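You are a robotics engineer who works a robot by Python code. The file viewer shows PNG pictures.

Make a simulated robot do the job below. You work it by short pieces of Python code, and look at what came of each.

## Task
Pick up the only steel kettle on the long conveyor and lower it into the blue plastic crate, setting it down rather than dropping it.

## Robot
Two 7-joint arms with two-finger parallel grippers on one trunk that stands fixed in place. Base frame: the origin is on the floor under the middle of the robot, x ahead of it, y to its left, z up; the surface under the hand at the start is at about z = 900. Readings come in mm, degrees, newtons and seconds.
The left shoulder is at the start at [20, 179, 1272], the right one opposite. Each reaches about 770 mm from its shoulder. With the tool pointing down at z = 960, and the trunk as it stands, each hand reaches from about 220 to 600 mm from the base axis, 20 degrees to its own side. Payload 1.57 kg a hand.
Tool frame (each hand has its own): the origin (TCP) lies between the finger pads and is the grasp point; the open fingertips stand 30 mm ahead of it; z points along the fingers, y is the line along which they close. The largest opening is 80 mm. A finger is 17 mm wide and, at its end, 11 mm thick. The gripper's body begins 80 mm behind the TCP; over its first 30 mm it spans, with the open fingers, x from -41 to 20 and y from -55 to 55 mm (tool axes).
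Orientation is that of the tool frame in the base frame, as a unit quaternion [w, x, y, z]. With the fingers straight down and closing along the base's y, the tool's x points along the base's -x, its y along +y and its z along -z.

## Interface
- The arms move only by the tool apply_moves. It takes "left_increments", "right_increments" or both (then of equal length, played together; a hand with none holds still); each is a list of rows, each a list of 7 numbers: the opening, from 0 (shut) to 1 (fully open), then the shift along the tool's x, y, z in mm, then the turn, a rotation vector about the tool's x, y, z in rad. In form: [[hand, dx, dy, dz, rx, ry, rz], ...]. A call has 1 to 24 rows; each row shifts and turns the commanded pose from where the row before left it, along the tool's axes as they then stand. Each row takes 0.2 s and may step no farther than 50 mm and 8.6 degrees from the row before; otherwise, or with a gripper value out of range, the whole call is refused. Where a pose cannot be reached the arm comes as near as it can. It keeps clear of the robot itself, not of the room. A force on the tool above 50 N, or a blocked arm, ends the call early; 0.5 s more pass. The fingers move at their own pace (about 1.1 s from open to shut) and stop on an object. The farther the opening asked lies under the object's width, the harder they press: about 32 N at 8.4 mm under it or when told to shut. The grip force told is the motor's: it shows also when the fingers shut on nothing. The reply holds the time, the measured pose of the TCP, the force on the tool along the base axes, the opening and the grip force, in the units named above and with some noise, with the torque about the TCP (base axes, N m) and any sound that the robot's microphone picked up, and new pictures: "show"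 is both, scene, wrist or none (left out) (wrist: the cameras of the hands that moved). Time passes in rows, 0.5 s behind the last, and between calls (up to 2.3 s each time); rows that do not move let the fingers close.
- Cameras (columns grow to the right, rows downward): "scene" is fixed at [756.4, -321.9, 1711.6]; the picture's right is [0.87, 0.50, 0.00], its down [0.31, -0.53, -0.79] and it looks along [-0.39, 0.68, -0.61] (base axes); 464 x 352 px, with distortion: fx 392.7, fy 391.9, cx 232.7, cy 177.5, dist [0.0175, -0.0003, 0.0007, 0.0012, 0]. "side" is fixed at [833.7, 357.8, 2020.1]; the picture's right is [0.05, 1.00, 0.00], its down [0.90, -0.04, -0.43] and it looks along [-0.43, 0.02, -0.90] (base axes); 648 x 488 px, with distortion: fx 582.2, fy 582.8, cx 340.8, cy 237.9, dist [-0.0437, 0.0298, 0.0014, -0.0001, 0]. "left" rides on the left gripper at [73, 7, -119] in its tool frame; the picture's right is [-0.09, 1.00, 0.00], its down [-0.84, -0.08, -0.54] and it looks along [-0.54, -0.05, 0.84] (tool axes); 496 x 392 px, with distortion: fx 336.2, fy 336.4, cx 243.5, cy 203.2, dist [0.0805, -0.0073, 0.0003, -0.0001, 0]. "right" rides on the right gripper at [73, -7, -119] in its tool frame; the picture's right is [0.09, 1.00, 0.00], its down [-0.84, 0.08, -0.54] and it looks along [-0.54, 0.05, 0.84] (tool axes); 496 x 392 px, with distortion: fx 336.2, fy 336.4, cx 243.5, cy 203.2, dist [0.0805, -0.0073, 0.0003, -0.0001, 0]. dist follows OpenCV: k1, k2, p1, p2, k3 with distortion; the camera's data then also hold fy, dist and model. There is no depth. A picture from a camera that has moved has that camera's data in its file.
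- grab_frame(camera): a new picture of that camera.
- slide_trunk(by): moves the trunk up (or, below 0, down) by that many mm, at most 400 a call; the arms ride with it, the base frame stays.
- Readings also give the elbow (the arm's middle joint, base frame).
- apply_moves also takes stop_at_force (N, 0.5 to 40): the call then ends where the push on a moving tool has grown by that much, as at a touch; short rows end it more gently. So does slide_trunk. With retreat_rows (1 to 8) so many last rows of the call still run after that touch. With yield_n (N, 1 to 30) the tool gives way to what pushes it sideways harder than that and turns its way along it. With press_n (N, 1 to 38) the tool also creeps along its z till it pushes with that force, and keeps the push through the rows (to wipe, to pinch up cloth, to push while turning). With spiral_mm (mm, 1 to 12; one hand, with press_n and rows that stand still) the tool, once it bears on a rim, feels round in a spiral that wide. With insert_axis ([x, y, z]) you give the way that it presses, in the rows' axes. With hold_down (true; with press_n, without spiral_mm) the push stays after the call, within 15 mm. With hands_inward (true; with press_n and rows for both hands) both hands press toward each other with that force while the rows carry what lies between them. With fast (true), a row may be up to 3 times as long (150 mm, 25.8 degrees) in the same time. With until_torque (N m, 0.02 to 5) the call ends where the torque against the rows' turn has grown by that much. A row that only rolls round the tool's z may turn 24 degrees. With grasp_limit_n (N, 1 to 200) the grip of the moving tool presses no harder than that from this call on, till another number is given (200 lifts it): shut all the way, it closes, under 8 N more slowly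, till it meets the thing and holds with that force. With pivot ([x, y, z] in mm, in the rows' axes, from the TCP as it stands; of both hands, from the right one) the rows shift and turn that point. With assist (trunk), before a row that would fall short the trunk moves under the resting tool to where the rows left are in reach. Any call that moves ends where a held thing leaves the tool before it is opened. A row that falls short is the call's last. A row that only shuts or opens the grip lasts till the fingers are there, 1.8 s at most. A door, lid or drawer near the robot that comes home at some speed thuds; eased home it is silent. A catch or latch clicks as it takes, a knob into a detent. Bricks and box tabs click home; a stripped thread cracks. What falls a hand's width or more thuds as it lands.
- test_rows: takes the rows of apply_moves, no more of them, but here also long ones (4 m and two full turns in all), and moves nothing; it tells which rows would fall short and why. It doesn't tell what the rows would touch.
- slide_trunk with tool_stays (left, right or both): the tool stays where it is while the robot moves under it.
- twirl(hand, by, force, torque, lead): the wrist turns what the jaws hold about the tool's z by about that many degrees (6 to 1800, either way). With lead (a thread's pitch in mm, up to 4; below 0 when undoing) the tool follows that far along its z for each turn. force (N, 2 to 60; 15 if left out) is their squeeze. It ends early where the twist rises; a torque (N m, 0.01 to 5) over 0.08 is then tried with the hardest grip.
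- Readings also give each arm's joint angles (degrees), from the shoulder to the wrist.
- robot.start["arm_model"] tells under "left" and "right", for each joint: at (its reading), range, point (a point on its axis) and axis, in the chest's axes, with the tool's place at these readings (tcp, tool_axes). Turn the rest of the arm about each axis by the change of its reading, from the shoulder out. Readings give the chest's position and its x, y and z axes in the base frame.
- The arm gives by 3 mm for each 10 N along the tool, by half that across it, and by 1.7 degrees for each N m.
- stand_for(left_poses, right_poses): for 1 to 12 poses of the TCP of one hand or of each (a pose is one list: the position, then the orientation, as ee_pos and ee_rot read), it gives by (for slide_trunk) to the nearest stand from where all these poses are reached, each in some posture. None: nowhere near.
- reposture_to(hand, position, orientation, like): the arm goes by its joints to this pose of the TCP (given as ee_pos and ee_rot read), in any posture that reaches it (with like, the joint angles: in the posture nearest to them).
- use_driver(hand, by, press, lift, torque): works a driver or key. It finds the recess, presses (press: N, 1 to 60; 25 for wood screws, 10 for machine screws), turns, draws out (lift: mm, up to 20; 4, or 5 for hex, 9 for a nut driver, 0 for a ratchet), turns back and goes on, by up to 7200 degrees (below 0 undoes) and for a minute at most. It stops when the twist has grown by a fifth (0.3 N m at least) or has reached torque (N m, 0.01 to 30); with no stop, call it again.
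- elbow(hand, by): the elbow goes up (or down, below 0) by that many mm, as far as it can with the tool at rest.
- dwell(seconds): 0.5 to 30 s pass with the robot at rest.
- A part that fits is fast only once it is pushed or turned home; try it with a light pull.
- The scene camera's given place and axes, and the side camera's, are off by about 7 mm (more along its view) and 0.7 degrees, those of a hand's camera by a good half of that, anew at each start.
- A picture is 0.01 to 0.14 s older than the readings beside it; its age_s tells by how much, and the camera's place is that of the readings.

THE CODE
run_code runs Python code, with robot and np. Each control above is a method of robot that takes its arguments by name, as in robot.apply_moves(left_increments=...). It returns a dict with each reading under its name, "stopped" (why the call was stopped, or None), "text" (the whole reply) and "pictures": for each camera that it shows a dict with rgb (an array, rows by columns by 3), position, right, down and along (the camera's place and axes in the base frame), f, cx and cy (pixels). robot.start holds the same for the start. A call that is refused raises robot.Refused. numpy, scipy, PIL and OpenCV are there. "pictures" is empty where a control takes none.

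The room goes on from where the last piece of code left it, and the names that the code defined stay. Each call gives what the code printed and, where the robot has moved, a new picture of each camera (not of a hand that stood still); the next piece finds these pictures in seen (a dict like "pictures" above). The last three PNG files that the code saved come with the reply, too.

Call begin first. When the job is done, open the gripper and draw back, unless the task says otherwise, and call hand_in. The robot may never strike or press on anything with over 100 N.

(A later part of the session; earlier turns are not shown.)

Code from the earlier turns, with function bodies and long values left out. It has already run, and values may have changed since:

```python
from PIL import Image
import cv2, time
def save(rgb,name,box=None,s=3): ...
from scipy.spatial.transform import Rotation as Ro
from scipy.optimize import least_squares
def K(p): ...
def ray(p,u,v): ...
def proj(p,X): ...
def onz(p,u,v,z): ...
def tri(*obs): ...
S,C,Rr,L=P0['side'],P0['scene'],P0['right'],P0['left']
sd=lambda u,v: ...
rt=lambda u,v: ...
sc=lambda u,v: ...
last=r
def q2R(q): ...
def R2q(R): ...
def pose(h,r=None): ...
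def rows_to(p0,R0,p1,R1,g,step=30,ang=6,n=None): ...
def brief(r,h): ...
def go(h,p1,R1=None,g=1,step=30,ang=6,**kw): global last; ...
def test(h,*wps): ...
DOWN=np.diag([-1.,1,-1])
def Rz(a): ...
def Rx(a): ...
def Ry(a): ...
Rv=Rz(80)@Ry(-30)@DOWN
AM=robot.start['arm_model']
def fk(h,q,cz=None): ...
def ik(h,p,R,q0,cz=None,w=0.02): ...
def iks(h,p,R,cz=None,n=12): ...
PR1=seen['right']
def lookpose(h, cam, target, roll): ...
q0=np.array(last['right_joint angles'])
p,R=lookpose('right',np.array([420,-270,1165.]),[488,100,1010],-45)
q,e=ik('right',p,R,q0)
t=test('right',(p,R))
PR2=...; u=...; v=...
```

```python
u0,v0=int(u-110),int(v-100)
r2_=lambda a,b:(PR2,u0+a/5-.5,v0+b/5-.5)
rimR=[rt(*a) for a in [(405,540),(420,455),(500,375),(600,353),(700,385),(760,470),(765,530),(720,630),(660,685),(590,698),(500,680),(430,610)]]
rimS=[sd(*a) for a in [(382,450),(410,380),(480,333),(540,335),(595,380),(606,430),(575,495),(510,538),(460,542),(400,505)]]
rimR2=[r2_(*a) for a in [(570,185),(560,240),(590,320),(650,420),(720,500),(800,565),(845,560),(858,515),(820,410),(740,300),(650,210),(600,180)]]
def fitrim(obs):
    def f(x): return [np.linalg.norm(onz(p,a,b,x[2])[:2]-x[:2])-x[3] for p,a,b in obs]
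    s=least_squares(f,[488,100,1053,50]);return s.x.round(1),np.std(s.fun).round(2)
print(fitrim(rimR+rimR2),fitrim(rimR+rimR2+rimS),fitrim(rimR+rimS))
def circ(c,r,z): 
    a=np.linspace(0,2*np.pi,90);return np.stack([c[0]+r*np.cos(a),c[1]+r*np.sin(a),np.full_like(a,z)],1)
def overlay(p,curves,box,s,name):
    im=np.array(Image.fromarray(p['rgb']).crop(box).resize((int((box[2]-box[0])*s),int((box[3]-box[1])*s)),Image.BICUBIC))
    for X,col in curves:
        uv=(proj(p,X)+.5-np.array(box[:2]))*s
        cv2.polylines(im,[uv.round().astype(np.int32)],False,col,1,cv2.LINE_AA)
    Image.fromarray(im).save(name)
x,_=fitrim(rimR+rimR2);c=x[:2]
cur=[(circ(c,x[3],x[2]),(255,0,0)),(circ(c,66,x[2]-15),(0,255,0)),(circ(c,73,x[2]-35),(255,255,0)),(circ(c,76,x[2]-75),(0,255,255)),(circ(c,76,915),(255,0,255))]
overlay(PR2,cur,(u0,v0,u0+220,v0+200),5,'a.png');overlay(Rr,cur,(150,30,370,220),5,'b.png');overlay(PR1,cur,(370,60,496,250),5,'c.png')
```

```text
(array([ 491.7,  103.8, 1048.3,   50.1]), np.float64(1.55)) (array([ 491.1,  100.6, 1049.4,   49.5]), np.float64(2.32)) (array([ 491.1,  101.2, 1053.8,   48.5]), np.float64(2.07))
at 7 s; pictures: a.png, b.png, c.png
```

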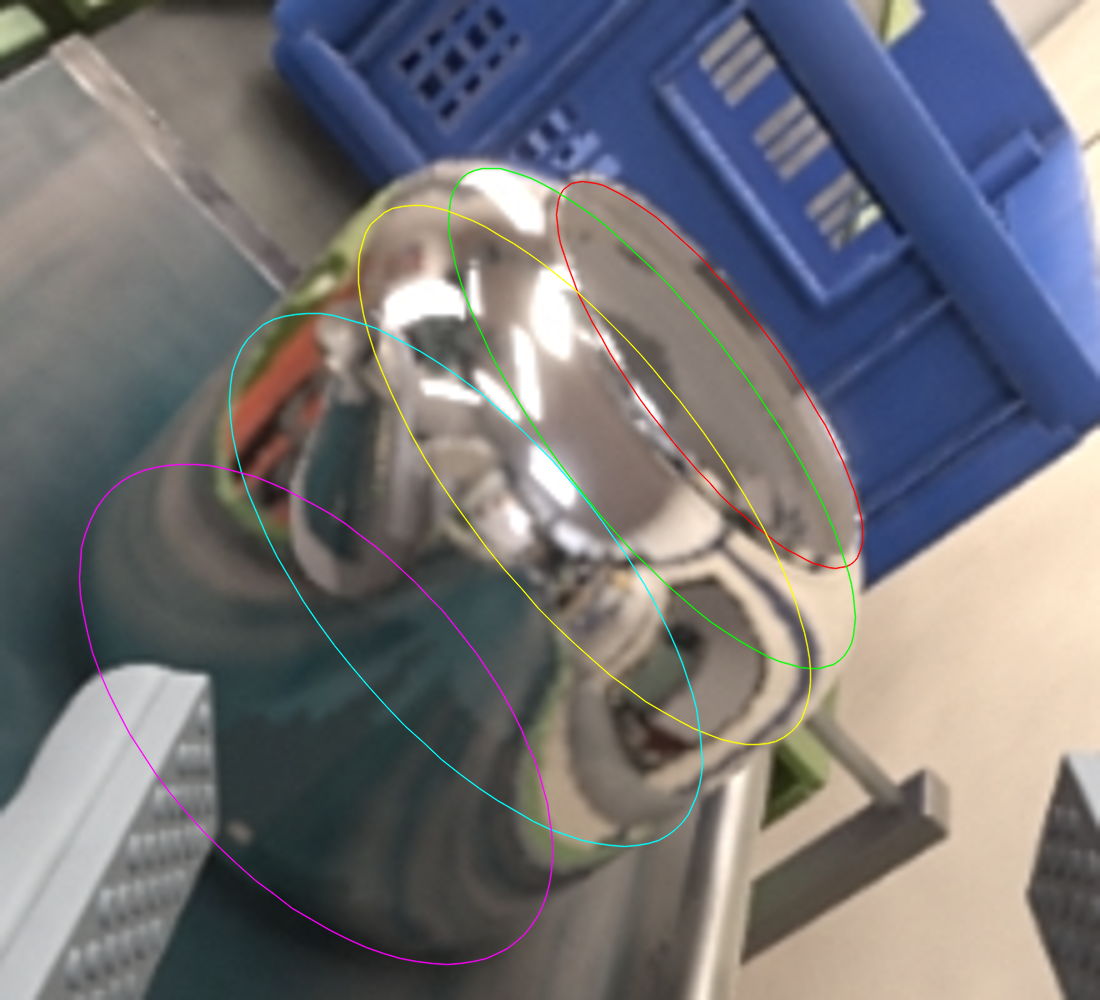

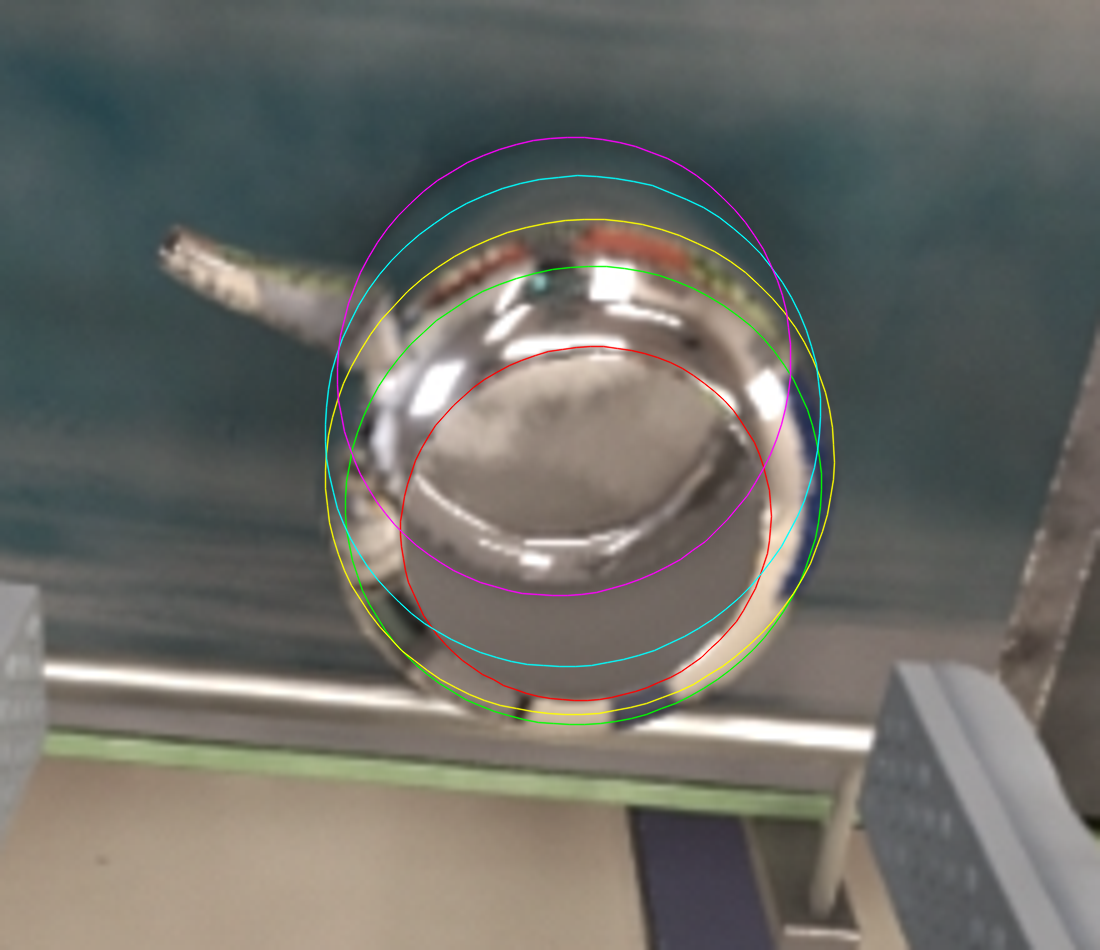

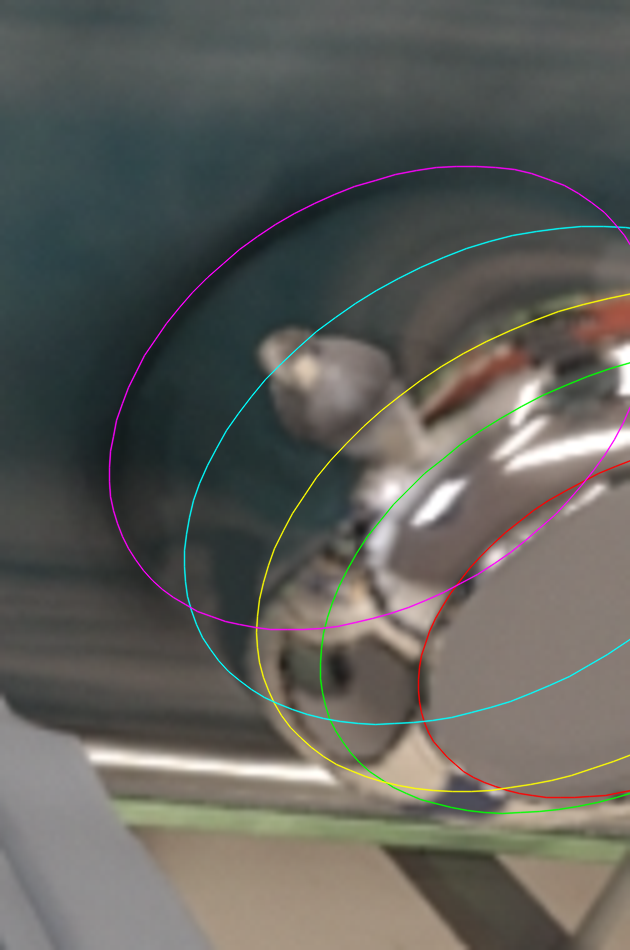

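```python
def Rg(phi,th): return Rz(phi-90)@Rx(th)@DOWN
def er(phi): return np.array([np.cos(np.radians(phi)),np.sin(np.radians(phi)),0])
qL=np.array(last['left_joint angles'])
for name,cc,phi,z,cz in [('pick',(491,102),61,1028,1272),('pick up',(491,102),61,1260,1272),('pick up tr',(491,102),61,1260,1480),('over',(490,520),50,1260,1272),('over tr',(490,520),50,1260,1480),('place',(490,520),50,1040,1272),('place',(490,520),50,1040,1230)]:
    p=np.array([*cc,z])+63*er(phi)
    q,e=ik('left',p,Rg(phi,25),qL,cz);print(name,q.round(0),round(e,1),fk('left',q,cz)[2][[3,5]].round(0).tolist())
test('left',([420,480,1290],DOWN),([450,130,1200],Rg(61,25)),([521,157,1028],Rg(61,25)))
```

```text
pick [-66. 147.  51.  98.  84. -68.  33.] 68.9 [[262.0, 320.0, 1360.0], [428.0, 139.0, 1246.0]]
pick up [ -66.  147.   87.   85.   84. -106.   17.] 49.9 [[258.0, 314.0, 1376.0], [436.0, 122.0, 1441.0]]
pick up tr [-66. 147.  54.  97.  85. -72.  32.] 61.0 [[262.0, 319.0, 1569.0], [432.0, 133.0, 1472.0]]
over [-65. 142.  54.  12. 104. -80. -70.] 16.5 [[248.0, 341.0, 1361.0], [458.0, 489.0, 1443.0]]
over tr [-66. 141.   0.  46. 150. -40. -61.] 16.1 [[239.0, 362.0, 1546.0], [457.0, 492.0, 1453.0]]
place [-66. 141.   0.  48. 149. -38. -59.] 20.0 [[238.0, 364.0, 1338.0], [454.0, 490.0, 1235.0]]
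place [-66. 142.   0.  40. 153. -46. -64.] 8.2 [[242.0, 358.0, 1298.0], [465.0, 495.0, 1231.0]]
left hand would fall short: row 2, 3 (row 2: joint 1, 2 at its end (1 is at the shoulder); short by 34.0 mm and 4.0 degrees; another posture of the arm reaches the last pose; with assist the robot looks for a place from which the rows are in reach)
at 7 s; pictures: scene, side
```

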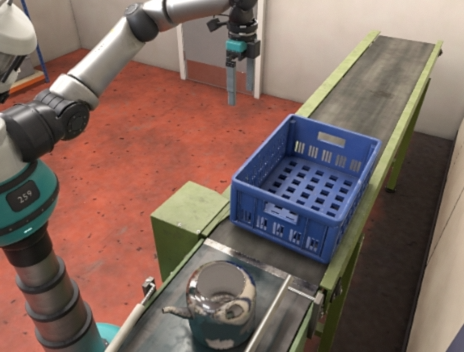

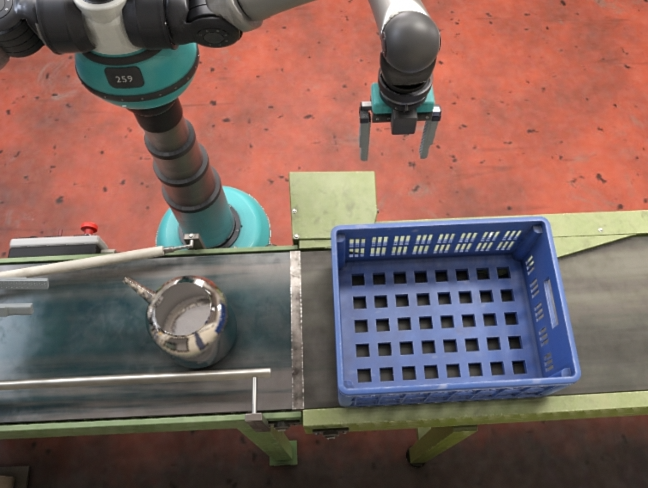

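```python
for name,cc,phi,z,cz in [('pick',(491,102),61,1028,1272),('place',(490,520),50,1040,1272),('pre',(440,60),61,1200,1272)]:
    print(name);iks('left',np.array([*cc,z])+63*er(phi),Rg(phi,25),cz,n=20)
print('now');iks('left',*pose('left'),n=20)
```

```text
pick
[  92.   24. -104.   78.   72.  -88.   27.] margin 27.0 elbow [ 298.  272. 1275.]
[ 45. -20.   6.  78. 136. 107. 140.] margin 3.0 elbow [ 236.   82. 1099.]
[  97.   22. -113.   78. -102.   83. -152.] margin 20.0 elbow [ 299.  266. 1295.]
[  46.   -7.  -11.   78.  -23. -115.  -27.] margin 0.0 elbow [ 248.  140. 1092.]
place
[  84.   49.  -87.   29. -104.   64.  123.] margin 27.0 elbow [ 232.  380. 1251.]
[84. 22. 89. 29. 95. 62. 90.] margin 27.0 elbow [ 280.  312. 1247.]
[ 77.  48. -63.  29.  58. -69. -59.] margin 27.0 elbow [ 232.  378. 1237.]
[ 76.  23.  60.  29. -54. -70. -87.] margin 27.0 elbow [ 274.  318. 1225.]
pre
[ 121.   20. -112.   87.   98.  -96.   30.] margin 19.0 elbow [ 268.  255. 1409.]
[ 121.   20. -112.   86.  -81.   95. -150.] margin 20.0 elbow [ 267.  254. 1410.]
now
[ -10.  125.   14.   72.  123. -101.   -7.] margin 14.0 elbow [  78.  414. 1437.]
[132.   3.  98.  72.  47.  95. 107.] margin 20.0 elbow [ 237.  222. 1464.]
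[ 127.    2.   90.   72. -125. -100.  -77.] margin 15.0 elbow [ 253.  220. 1445.]
[ -9. 136.  -3.  72. -43.  92. 165.] margin 7.0 elbow [  80.  383. 1473.]
at 7 s; pictures: none, as the robot has not moved
```

```python
p=np.array([430,440,1300.]);R=Rg(61,25)
q,e=ik('left',p,R,[110,50,-90,80,80,-100,-20]);print(q.round(0),e,fk('left',q)[2].round(0))
for s in np.linspace(0,1,6):
    a,B,pts=fk('left',qL+(q-qL)*s);print(a.round(0),pts[3].round(0),pts[5].round(0))
last=robot.reposture_to(hand='left',position=p.tolist(),orientation=R2q(R),like=q.tolist());brief(last,'left')
```

```text
[ 132.   61. -106.   81.   81. -108.  -18.] 0.001371255747182679 [[  21.  113. 1272.]
 [  21.  179. 1272.]
 [  52.  256. 1300.]
 [ 149.  421. 1376.]
 [ 229.  420. 1418.]
 [ 387.  362. 1490.]
 [ 398.  383. 1440.]]
[ 333.  470. 1296.] [  81.  424. 1421.] [ 333.  470. 1506.]
[ 268.  541. 1249.] [  22.  456. 1369.] [ 256.  557. 1458.]
[ 271.  541. 1178.] [  23.  470. 1305.] [ 257.  579. 1384.]
[ 331.  499. 1151.] [  72.  467. 1274.] [ 320.  536. 1357.]
[ 398.  455. 1193.] [ 129.  450. 1302.] [ 380.  451. 1403.]
[ 430.  440. 1300.] [ 149.  421. 1376.] [ 387.  362. 1490.]
left t 11.9 stop None pos [429.8, 439.9, 1300.9] rot [0.054, 0.247, 0.944, 0.21] F [0.4, -0.5, 0.8] Fm None M [0.0, -0.02, -0.01] w 80.1 gf 0.1 elb [152.1, 422.0, 1370.7] J [128.5, 61.2, -101.6, 80.3, 78.6, -109.0, -18.7] chest z 1273.8
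at 12 s; pictures: scene, left, side
```

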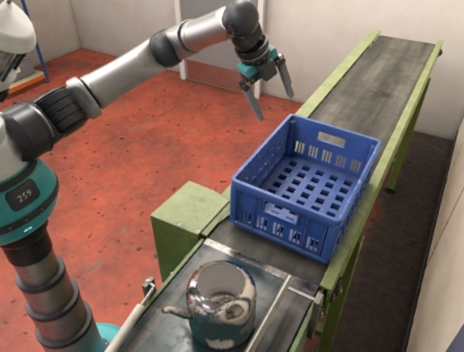

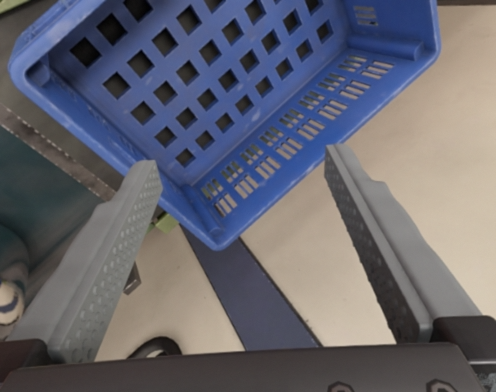

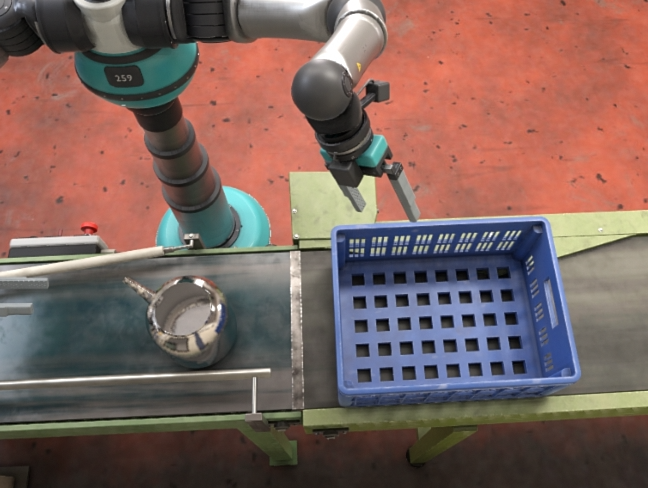

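```python
PL1=seen['left']
R=Rg(61,25);G=np.array([491,102,1028.])+63*er(61)
pre=G-170*R[:,2];print(pre)
t=test('left',([450,200,1260],R),(pre,R),(G,R))
go('left',[450,200,1260],R);go('left',pre,R,step=20)
PL2=robot.grab_frame(camera='left')['pictures']['left']
overlay(PL2,cur,(60,0,400,280),3.3,'a.png')
```

```text
[ 486.71180825   94.2638973  1182.0723238 ]
every row is in reach
left t 14.1 stop None pos [450.5, 200.8, 1261.2] rot [0.054, 0.24, 0.947, 0.208] F [0.4, 0.7, 0.7] Fm None M [-0.02, -0.03, -0.01] w 80.1 gf 0.1 elb [227.0, 322.7, 1419.7] J [127.2, 34.6, -107.9, 91.6, 96.8, -103.5, 21.1] chest z 1271.6
  > left joints allow a turn about the tool's z of: [190.0, -150.0]
left t 16.0 stop None pos [488.0, 94.5, 1180.1] rot [0.054, 0.244, 0.946, 0.208] F [0.5, -0.2, 0.3] Fm None M [0.03, -0.01, -0.02] w 80.1 gf 0.1 elb [286.5, 233.9, 1386.4] J [115.2, 15.8, -108.7, 79.9, 94.3, -96.3, 29.7] chest z 1273.7
  > left joints allow a turn about the tool's z of: [200.0, -140.0]
at 16 s; pictures: scene, left, side, a.png
```

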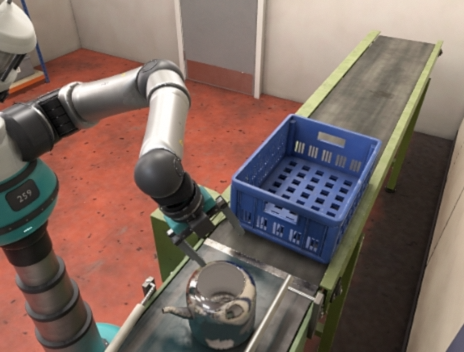

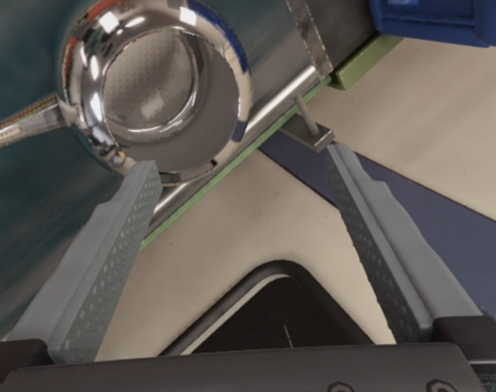

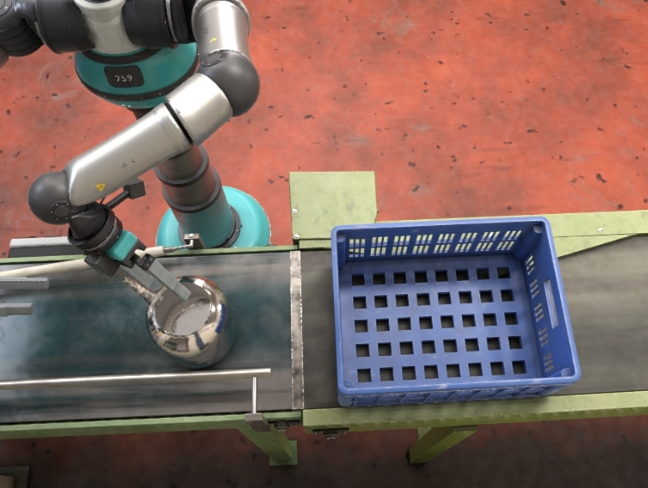

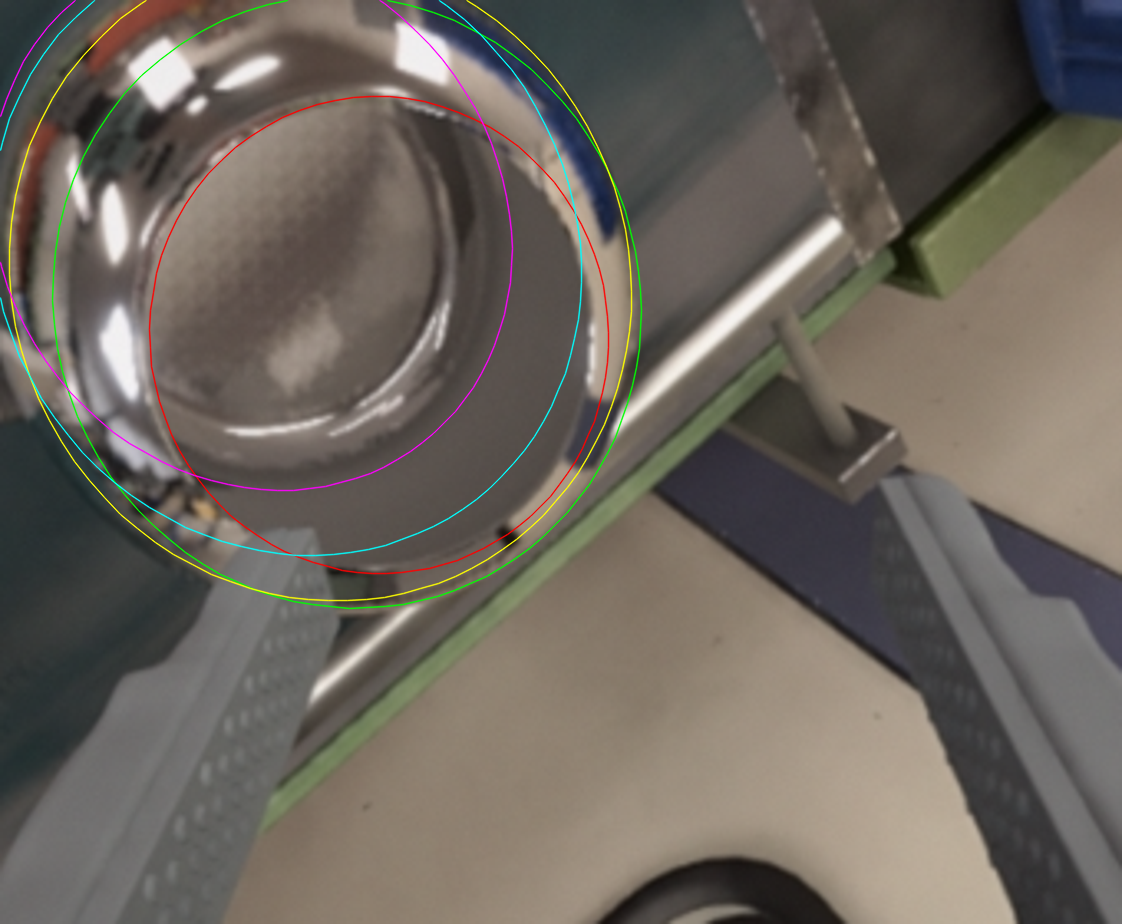

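```python
l2=lambda a,b:(PL2,60+a/3.3-.5,b/3.3-.5)
rimL=[l2(*a) for a in [(143,290),(155,230),(215,155),(300,105),(390,98),(470,122),(540,185),(585,280),(590,380),(565,460),(500,535),(400,570),(215,510),(165,420)]]
print(fitrim(rimL+rimR+rimR2),fitrim(rimL+rimR2))
for z in (1045,1049,1053):
    s=least_squares(lambda x:[np.linalg.norm(onz(p,a,b,z)[:2]-x[:2])-x[2] for p,a,b in rimL],[490,100,50]);print(z,s.x.round(1),s.fun.round(1))
p,R_=pose('left')
print(proj(PL2,[p+R_@np.array(a) for a in [(8.5,-40,30),(8.5,40,30),(-8.5,-40,30),(-8.5,40,30)]]))
pr,Rr_=pose('right')
print(proj(PR2,[pr+Rr_@np.array(a) for a in [(8.5,-40,30),(8.5,40,30)]]))
print('spout',tri(rt(168,245),r2_(335,335),(PR1,370+300/5-.5,60+365/5-.5)))
PR3=robot.grab_frame(camera='right')['pictures']['right'];save(PR3['rgb'],'a.png',(100,0,400,240),3.5)
```

```text
(array([ 490.9,  102.7, 1048.6,   49.8]), np.float64(1.54)) (array([ 490.5,  101.6, 1049. ,   50.1]), np.float64(1.37))
1045 [491.2 102.1  50.2] [-0.1  0.9  0.1  0.4  0.3  0.5 -0.4 -1.  -0.7  0.4  1.2  0.1  0.2 -1.8]
1049 [489.8 101.9  49.4] [-0.1  0.8  0.1  0.4  0.3  0.5 -0.4 -1.  -0.7  0.3  1.2  0.1  0.2 -1.7]
1053 [488.3 101.7  48.5] [-0.1  0.8  0.1  0.4  0.3  0.5 -0.4 -0.9 -0.7  0.3  1.1  0.1  0.2 -1.7]
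[[160.88841683 153.89368764]
 [329.6710219  138.89504033]
 [168.6577836  184.70002878]
 [327.96861798 171.33184037]]
[[162.23716826 141.3952743 ]
 [329.26150308 155.57494886]]
spout (array([ 428.7,   -6.6, 1044.6]), [np.float64(1.8), np.float64(4.8), np.float64(5.7)])
at 16 s; pictures: a.png
```

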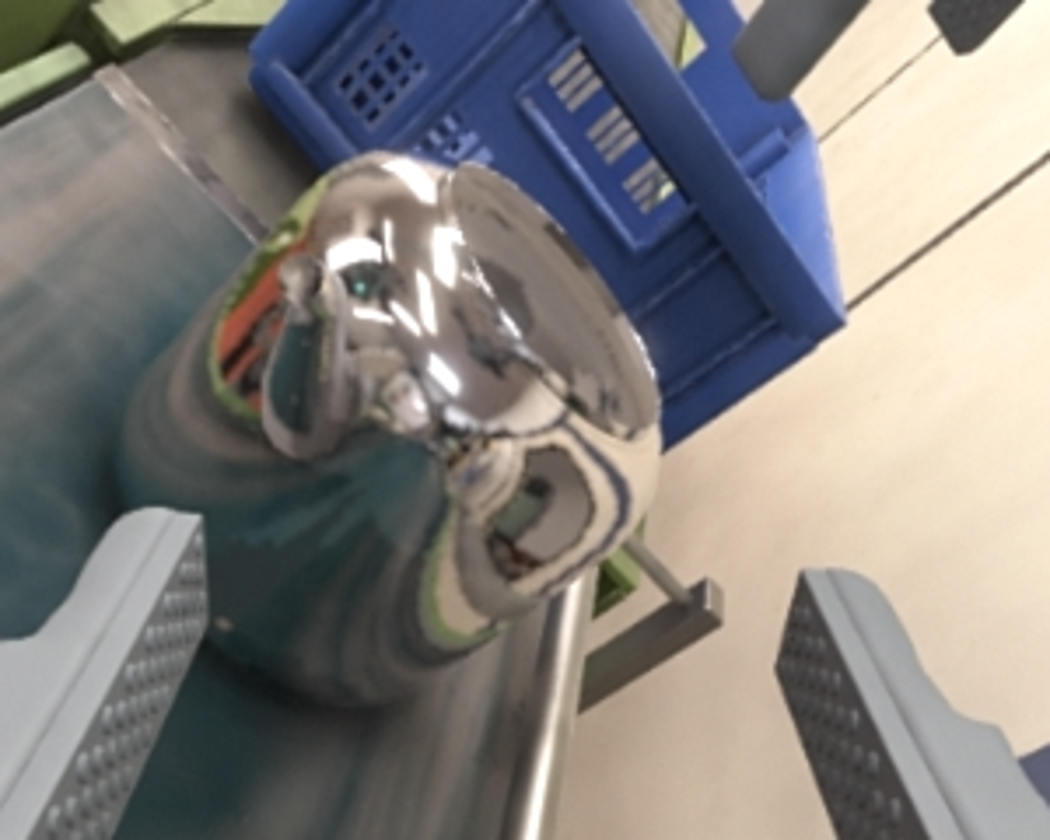

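```python
KC=np.array([490.5,102,0]);R=Rg(61,25);G=KC+64.5*er(61)+[0,0,1029]
go('left',G-80*R[:,2],R,g=.65,step=15)
PL3=robot.grab_frame(camera='left')['pictures']['left']
go('left',G,R,g=.65,step=5,stop_at_force=4)
PL4=robot.grab_frame(camera='left')['pictures']['left']
PR3=robot.grab_frame(camera='right')['pictures']['right'];save(PR3['rgb'],'a.png',(100,0,400,240),3.5)
save(PL4['rgb'],'b.png',None,2)
save(robot.grab_frame(camera='scene')['pictures']['scene']['rgb'],'c.png',(120,180,340,352),5)
```

```text
left t 17.5 stop None pos [506.2, 130.6, 1101.3] rot [0.054, 0.247, 0.945, 0.208] F [0.3, 0.1, 1.3] Fm None M [0.01, 0.05, 0.02] w 52.2 gf 0.0 elb [291.9, 253.4, 1346.5] J [108.0, 19.7, -114.0, 81.3, 87.8, -87.6, 29.5] chest z 1272.8
  > left joints allow a turn about the tool's z of: [200.0, -140.0]
left t 21.5 stop None pos [518.9, 156.8, 1032.1] rot [0.054, 0.243, 0.944, 0.215] F [0.4, 0.0, -0.7] Fm None M [0.01, -0.01, 0.0] w 52.2 gf 0.0 elb [297.9, 257.4, 1312.4] J [101.3, 20.7, -118.8, 78.3, 82.6, -80.0, 29.5] chest z 1270.9
  > left joints allow a turn about the tool's z of: [200.0, -140.0]
at 22 s; pictures: scene, left, side, a.png, b.png, c.png
```

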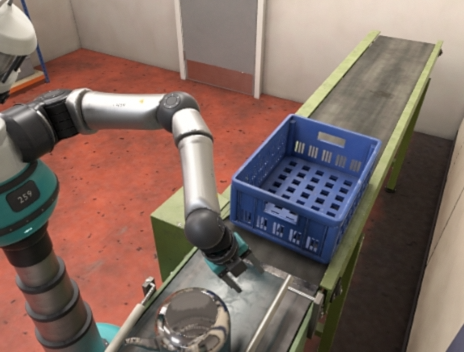

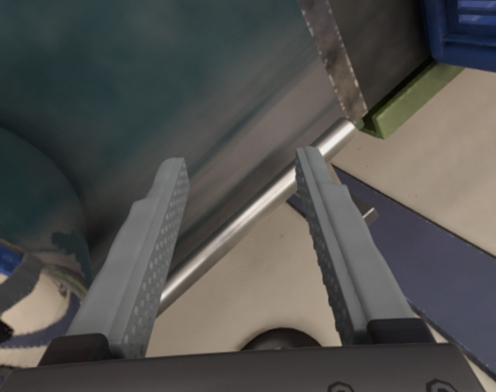

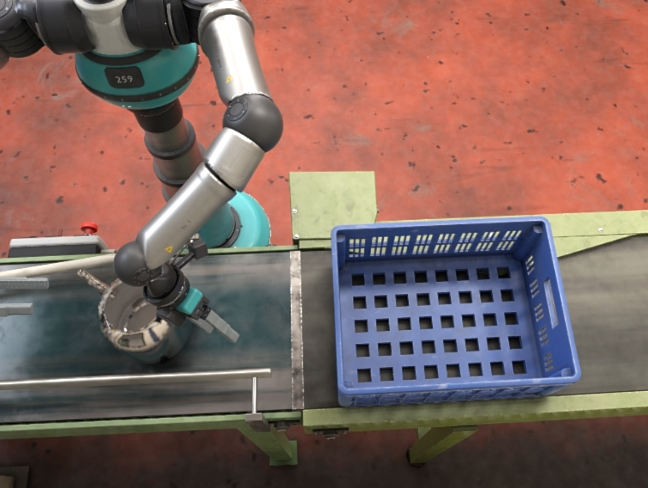

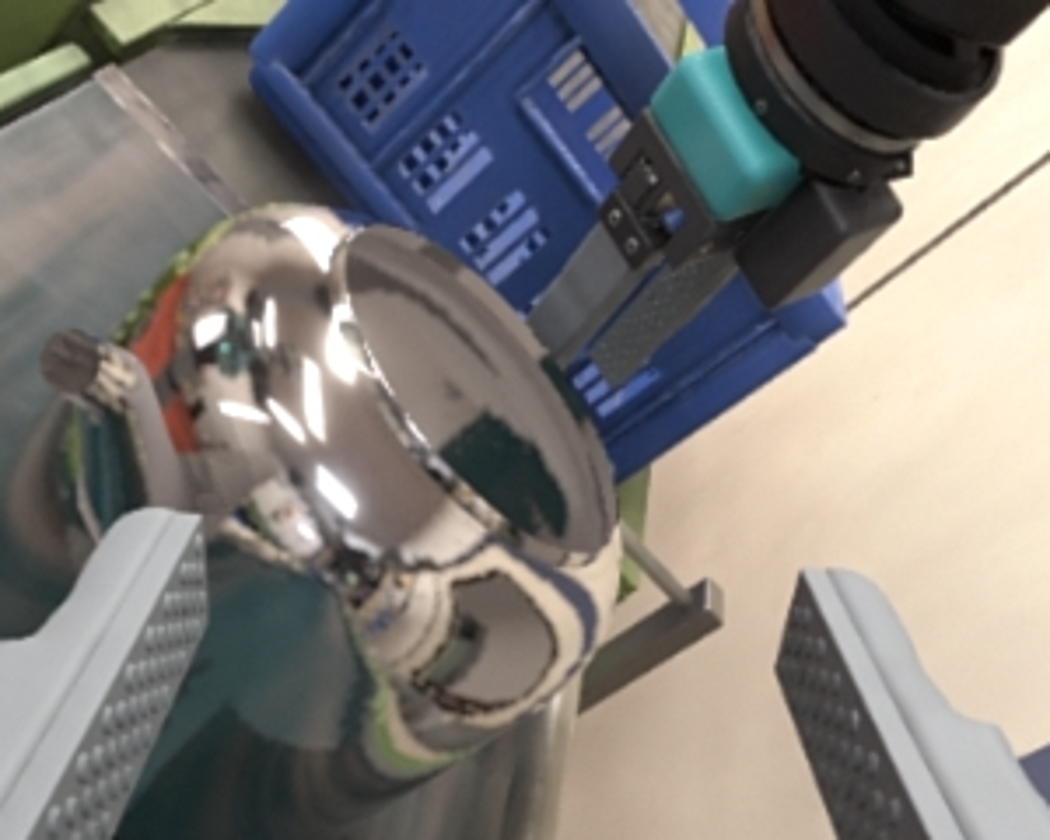

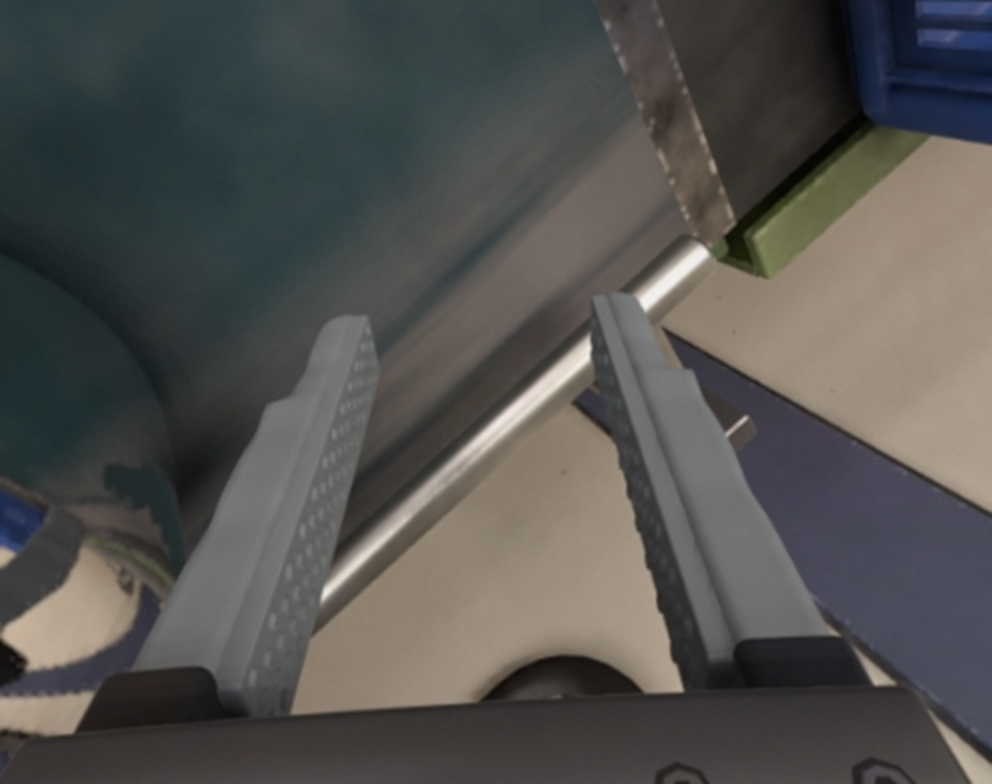

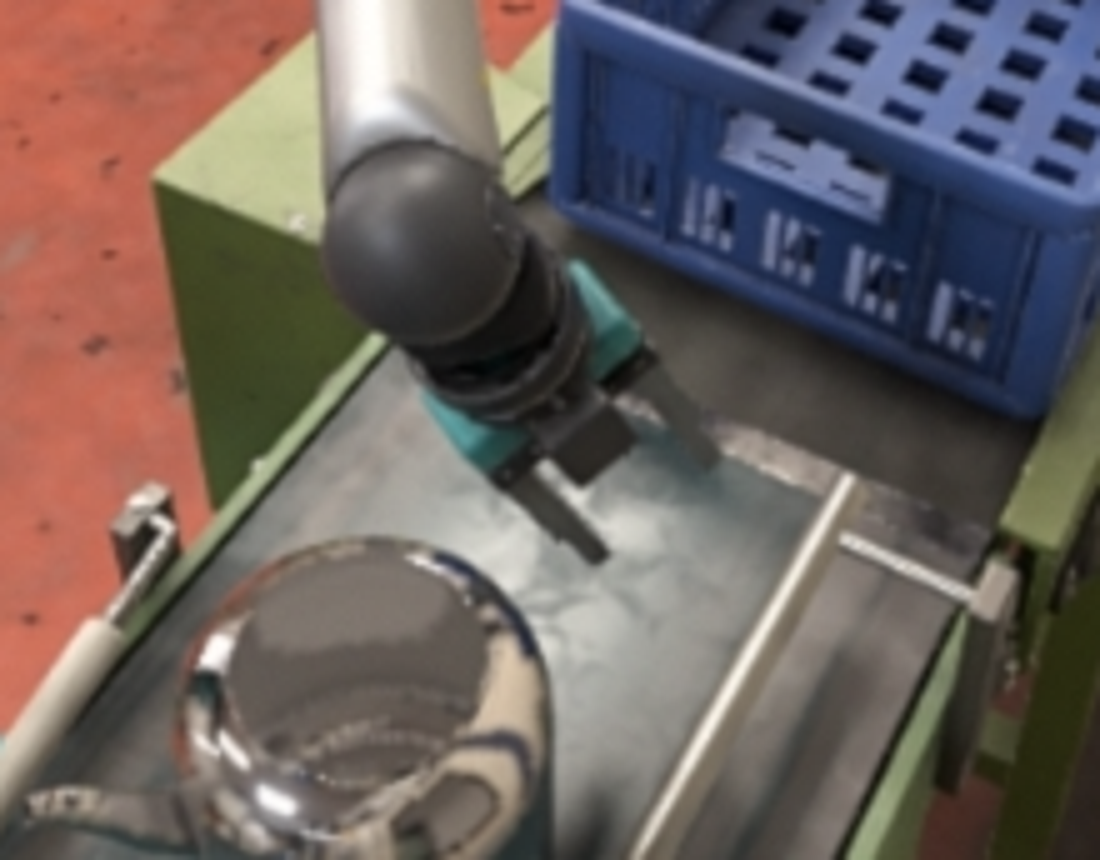

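```python
S2=robot.grab_frame(camera='side')['pictures']['side']
a=np.vstack([S['rgb'][240:430,0:340],S2['rgb'][240:430,0:340]])
a=np.clip((a.astype(float)-30)*1.8,0,255).astype(np.uint8);save(a,'a.png',None,3)
save(PL3['rgb'],'b.png',None,2)
a=np.hstack([PR2['rgb'][:,:300],PR3['rgb'][:,:300]]);save(np.clip((a.astype(float)-30)*1.6,0,255).astype(np.uint8),'c.png',None,2)
print(onz(S2,132,310,1049),onz(S,183,308.5,1049))
print(last['text'])
```

```text
[ 490.10333215    7.54866062 1049.        ] [ 491.51988339   97.33168003 1049.        ]
clock: 21.5
left_ee_pos: [518.9, 156.8, 1032.1]
left_ee_rot: [0.054, 0.243, 0.944, 0.215]
left_wrist_force: [0.4, 0.0, -0.7]
left_moment: [0.01, -0.01, 0.0]
left_width: 52.2
left_gripper_force: 0.0
left_joint angles: [101.3, 20.7, -118.8, 78.3, 82.6, -80.0, 29.5]
left_elbow: [297.9, 257.4, 1312.4]
right_ee_pos: [470.8, -158.9, 1095.9]
right_ee_rot: [-0.272, 0.307, 0.702, 0.582]
right_wrist_force: [0.5, 0.3, -0.8]
right_moment: [0.01, -0.01, 0.0]
right_width: 80.0
right_gripper_force: 0.0
right_joint angles: [78.1, 50.4, -99.6, 60.9, -3.9, 77.9, -150.0]
right_elbow: [224.2, -386.0, 1223.9]
left joints allow a turn about the tool's z of: [200.0, -140.0]
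trunk travel left (down, up): [-325.0, 245.0]
chest position: [0.7, 0.3, 1270.9]
chest axes: [[1.0, 0.0, 0.0001], [0.0, 1.0, -0.0002], [-0.0001, 0.0002, 1.0]]
at 22 s; pictures: a.png, b.png, c.png
```

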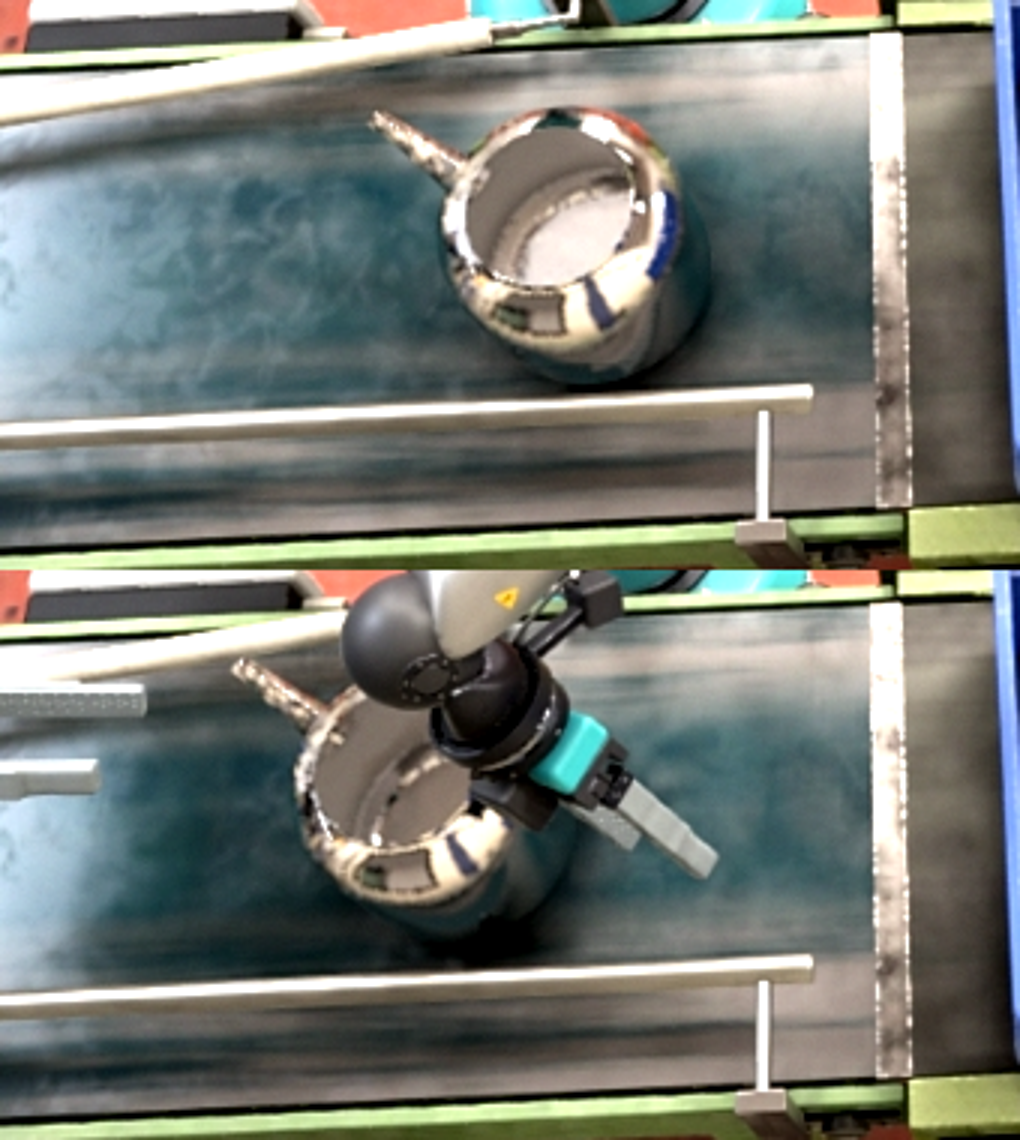

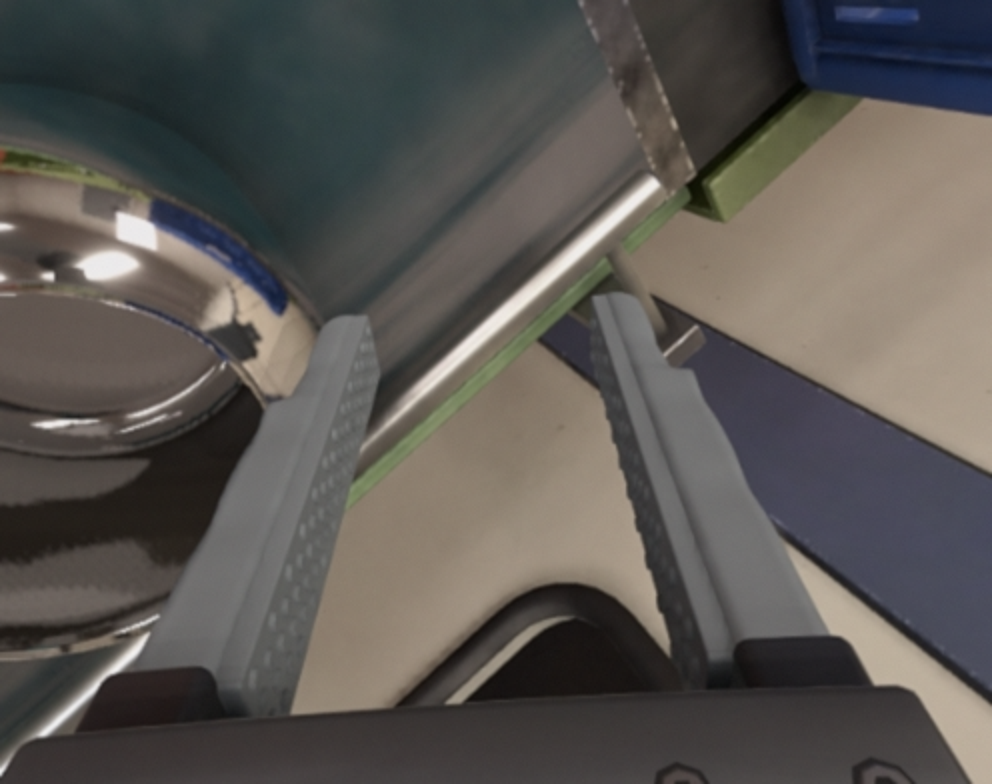

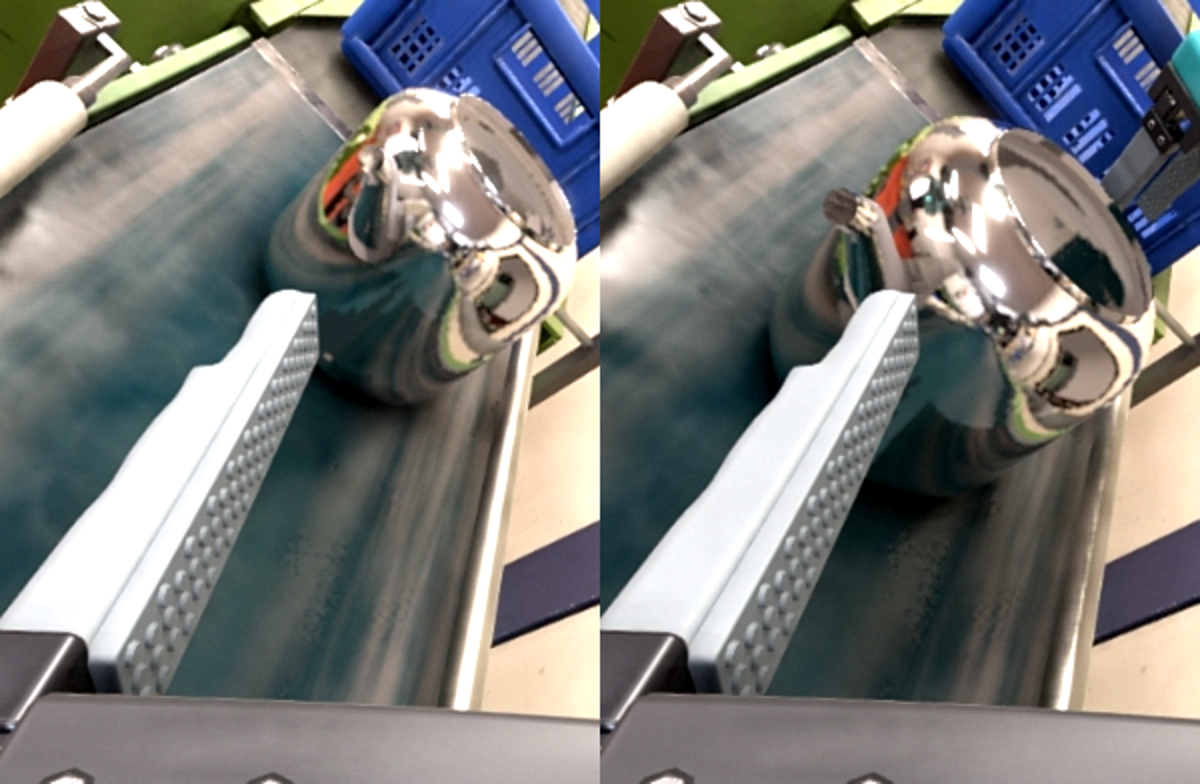

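```python
pl,Rl=pose('left');pr,Rr_=pose('right')
last=robot.apply_moves(left_increments=rows_to(pl,Rl,pl+[0,0,130],Rl,.65,n=7),right_increments=rows_to(pr,Rr_,pr+[-15,-100,40],Rr_,1,n=7))
brief(last,'left');brief(last,'right')
fr=[]
for i in range(4):
    fr.append(robot.grab_frame(camera='right')['pictures']['right']['rgb'])
    if i<3: last=robot.dwell(seconds=2)
print([ (np.abs(f.astype(int)-fr[0]).sum(2)>80).sum() for f in fr], last['clock'])
save(np.vstack([np.hstack(fr[:2]),np.hstack(fr[2:])]),'a.png',None,1.2)
```

```text
left t 23.4 stop None pos [521.6, 157.3, 1159.6] rot [0.054, 0.243, 0.944, 0.215] F [-0.1, 0.0, 0.1] Fm None M [-0.03, 0.03, 0.03] w 52.2 gf 0.1 elb [281.6, 263.1, 1372.2] J [112.7, 21.8, -112.0, 76.5, 89.8, -92.1, 21.2] chest z 1272.7
  > left joints allow a turn about the tool's z of: [190.0, -150.0]
  > right joints allow a turn about the tool's z of: [330.0, -30.0]
right t 23.4 stop None pos [456.6, -259.8, 1135.9] rot [-0.272, 0.307, 0.703, 0.582] F [-1.2, 0.2, -1.0] Fm None M [0.02, -0.01, -0.01] w 80.0 gf 0.1 elb [205.9, -401.3, 1237.6] J [80.3, 55.1, -97.0, 47.4, -6.1, 96.4, -147.6] chest z 1272.7
  > left joints allow a turn about the tool's z of: [190.0, -150.0]
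  > right joints allow a turn about the tool's z of: [330.0, -30.0]
[np.int64(0), np.int64(2871), np.int64(3090), np.int64(3052)] 29.4
at 29 s; pictures: scene, right, left, side, a.png
```

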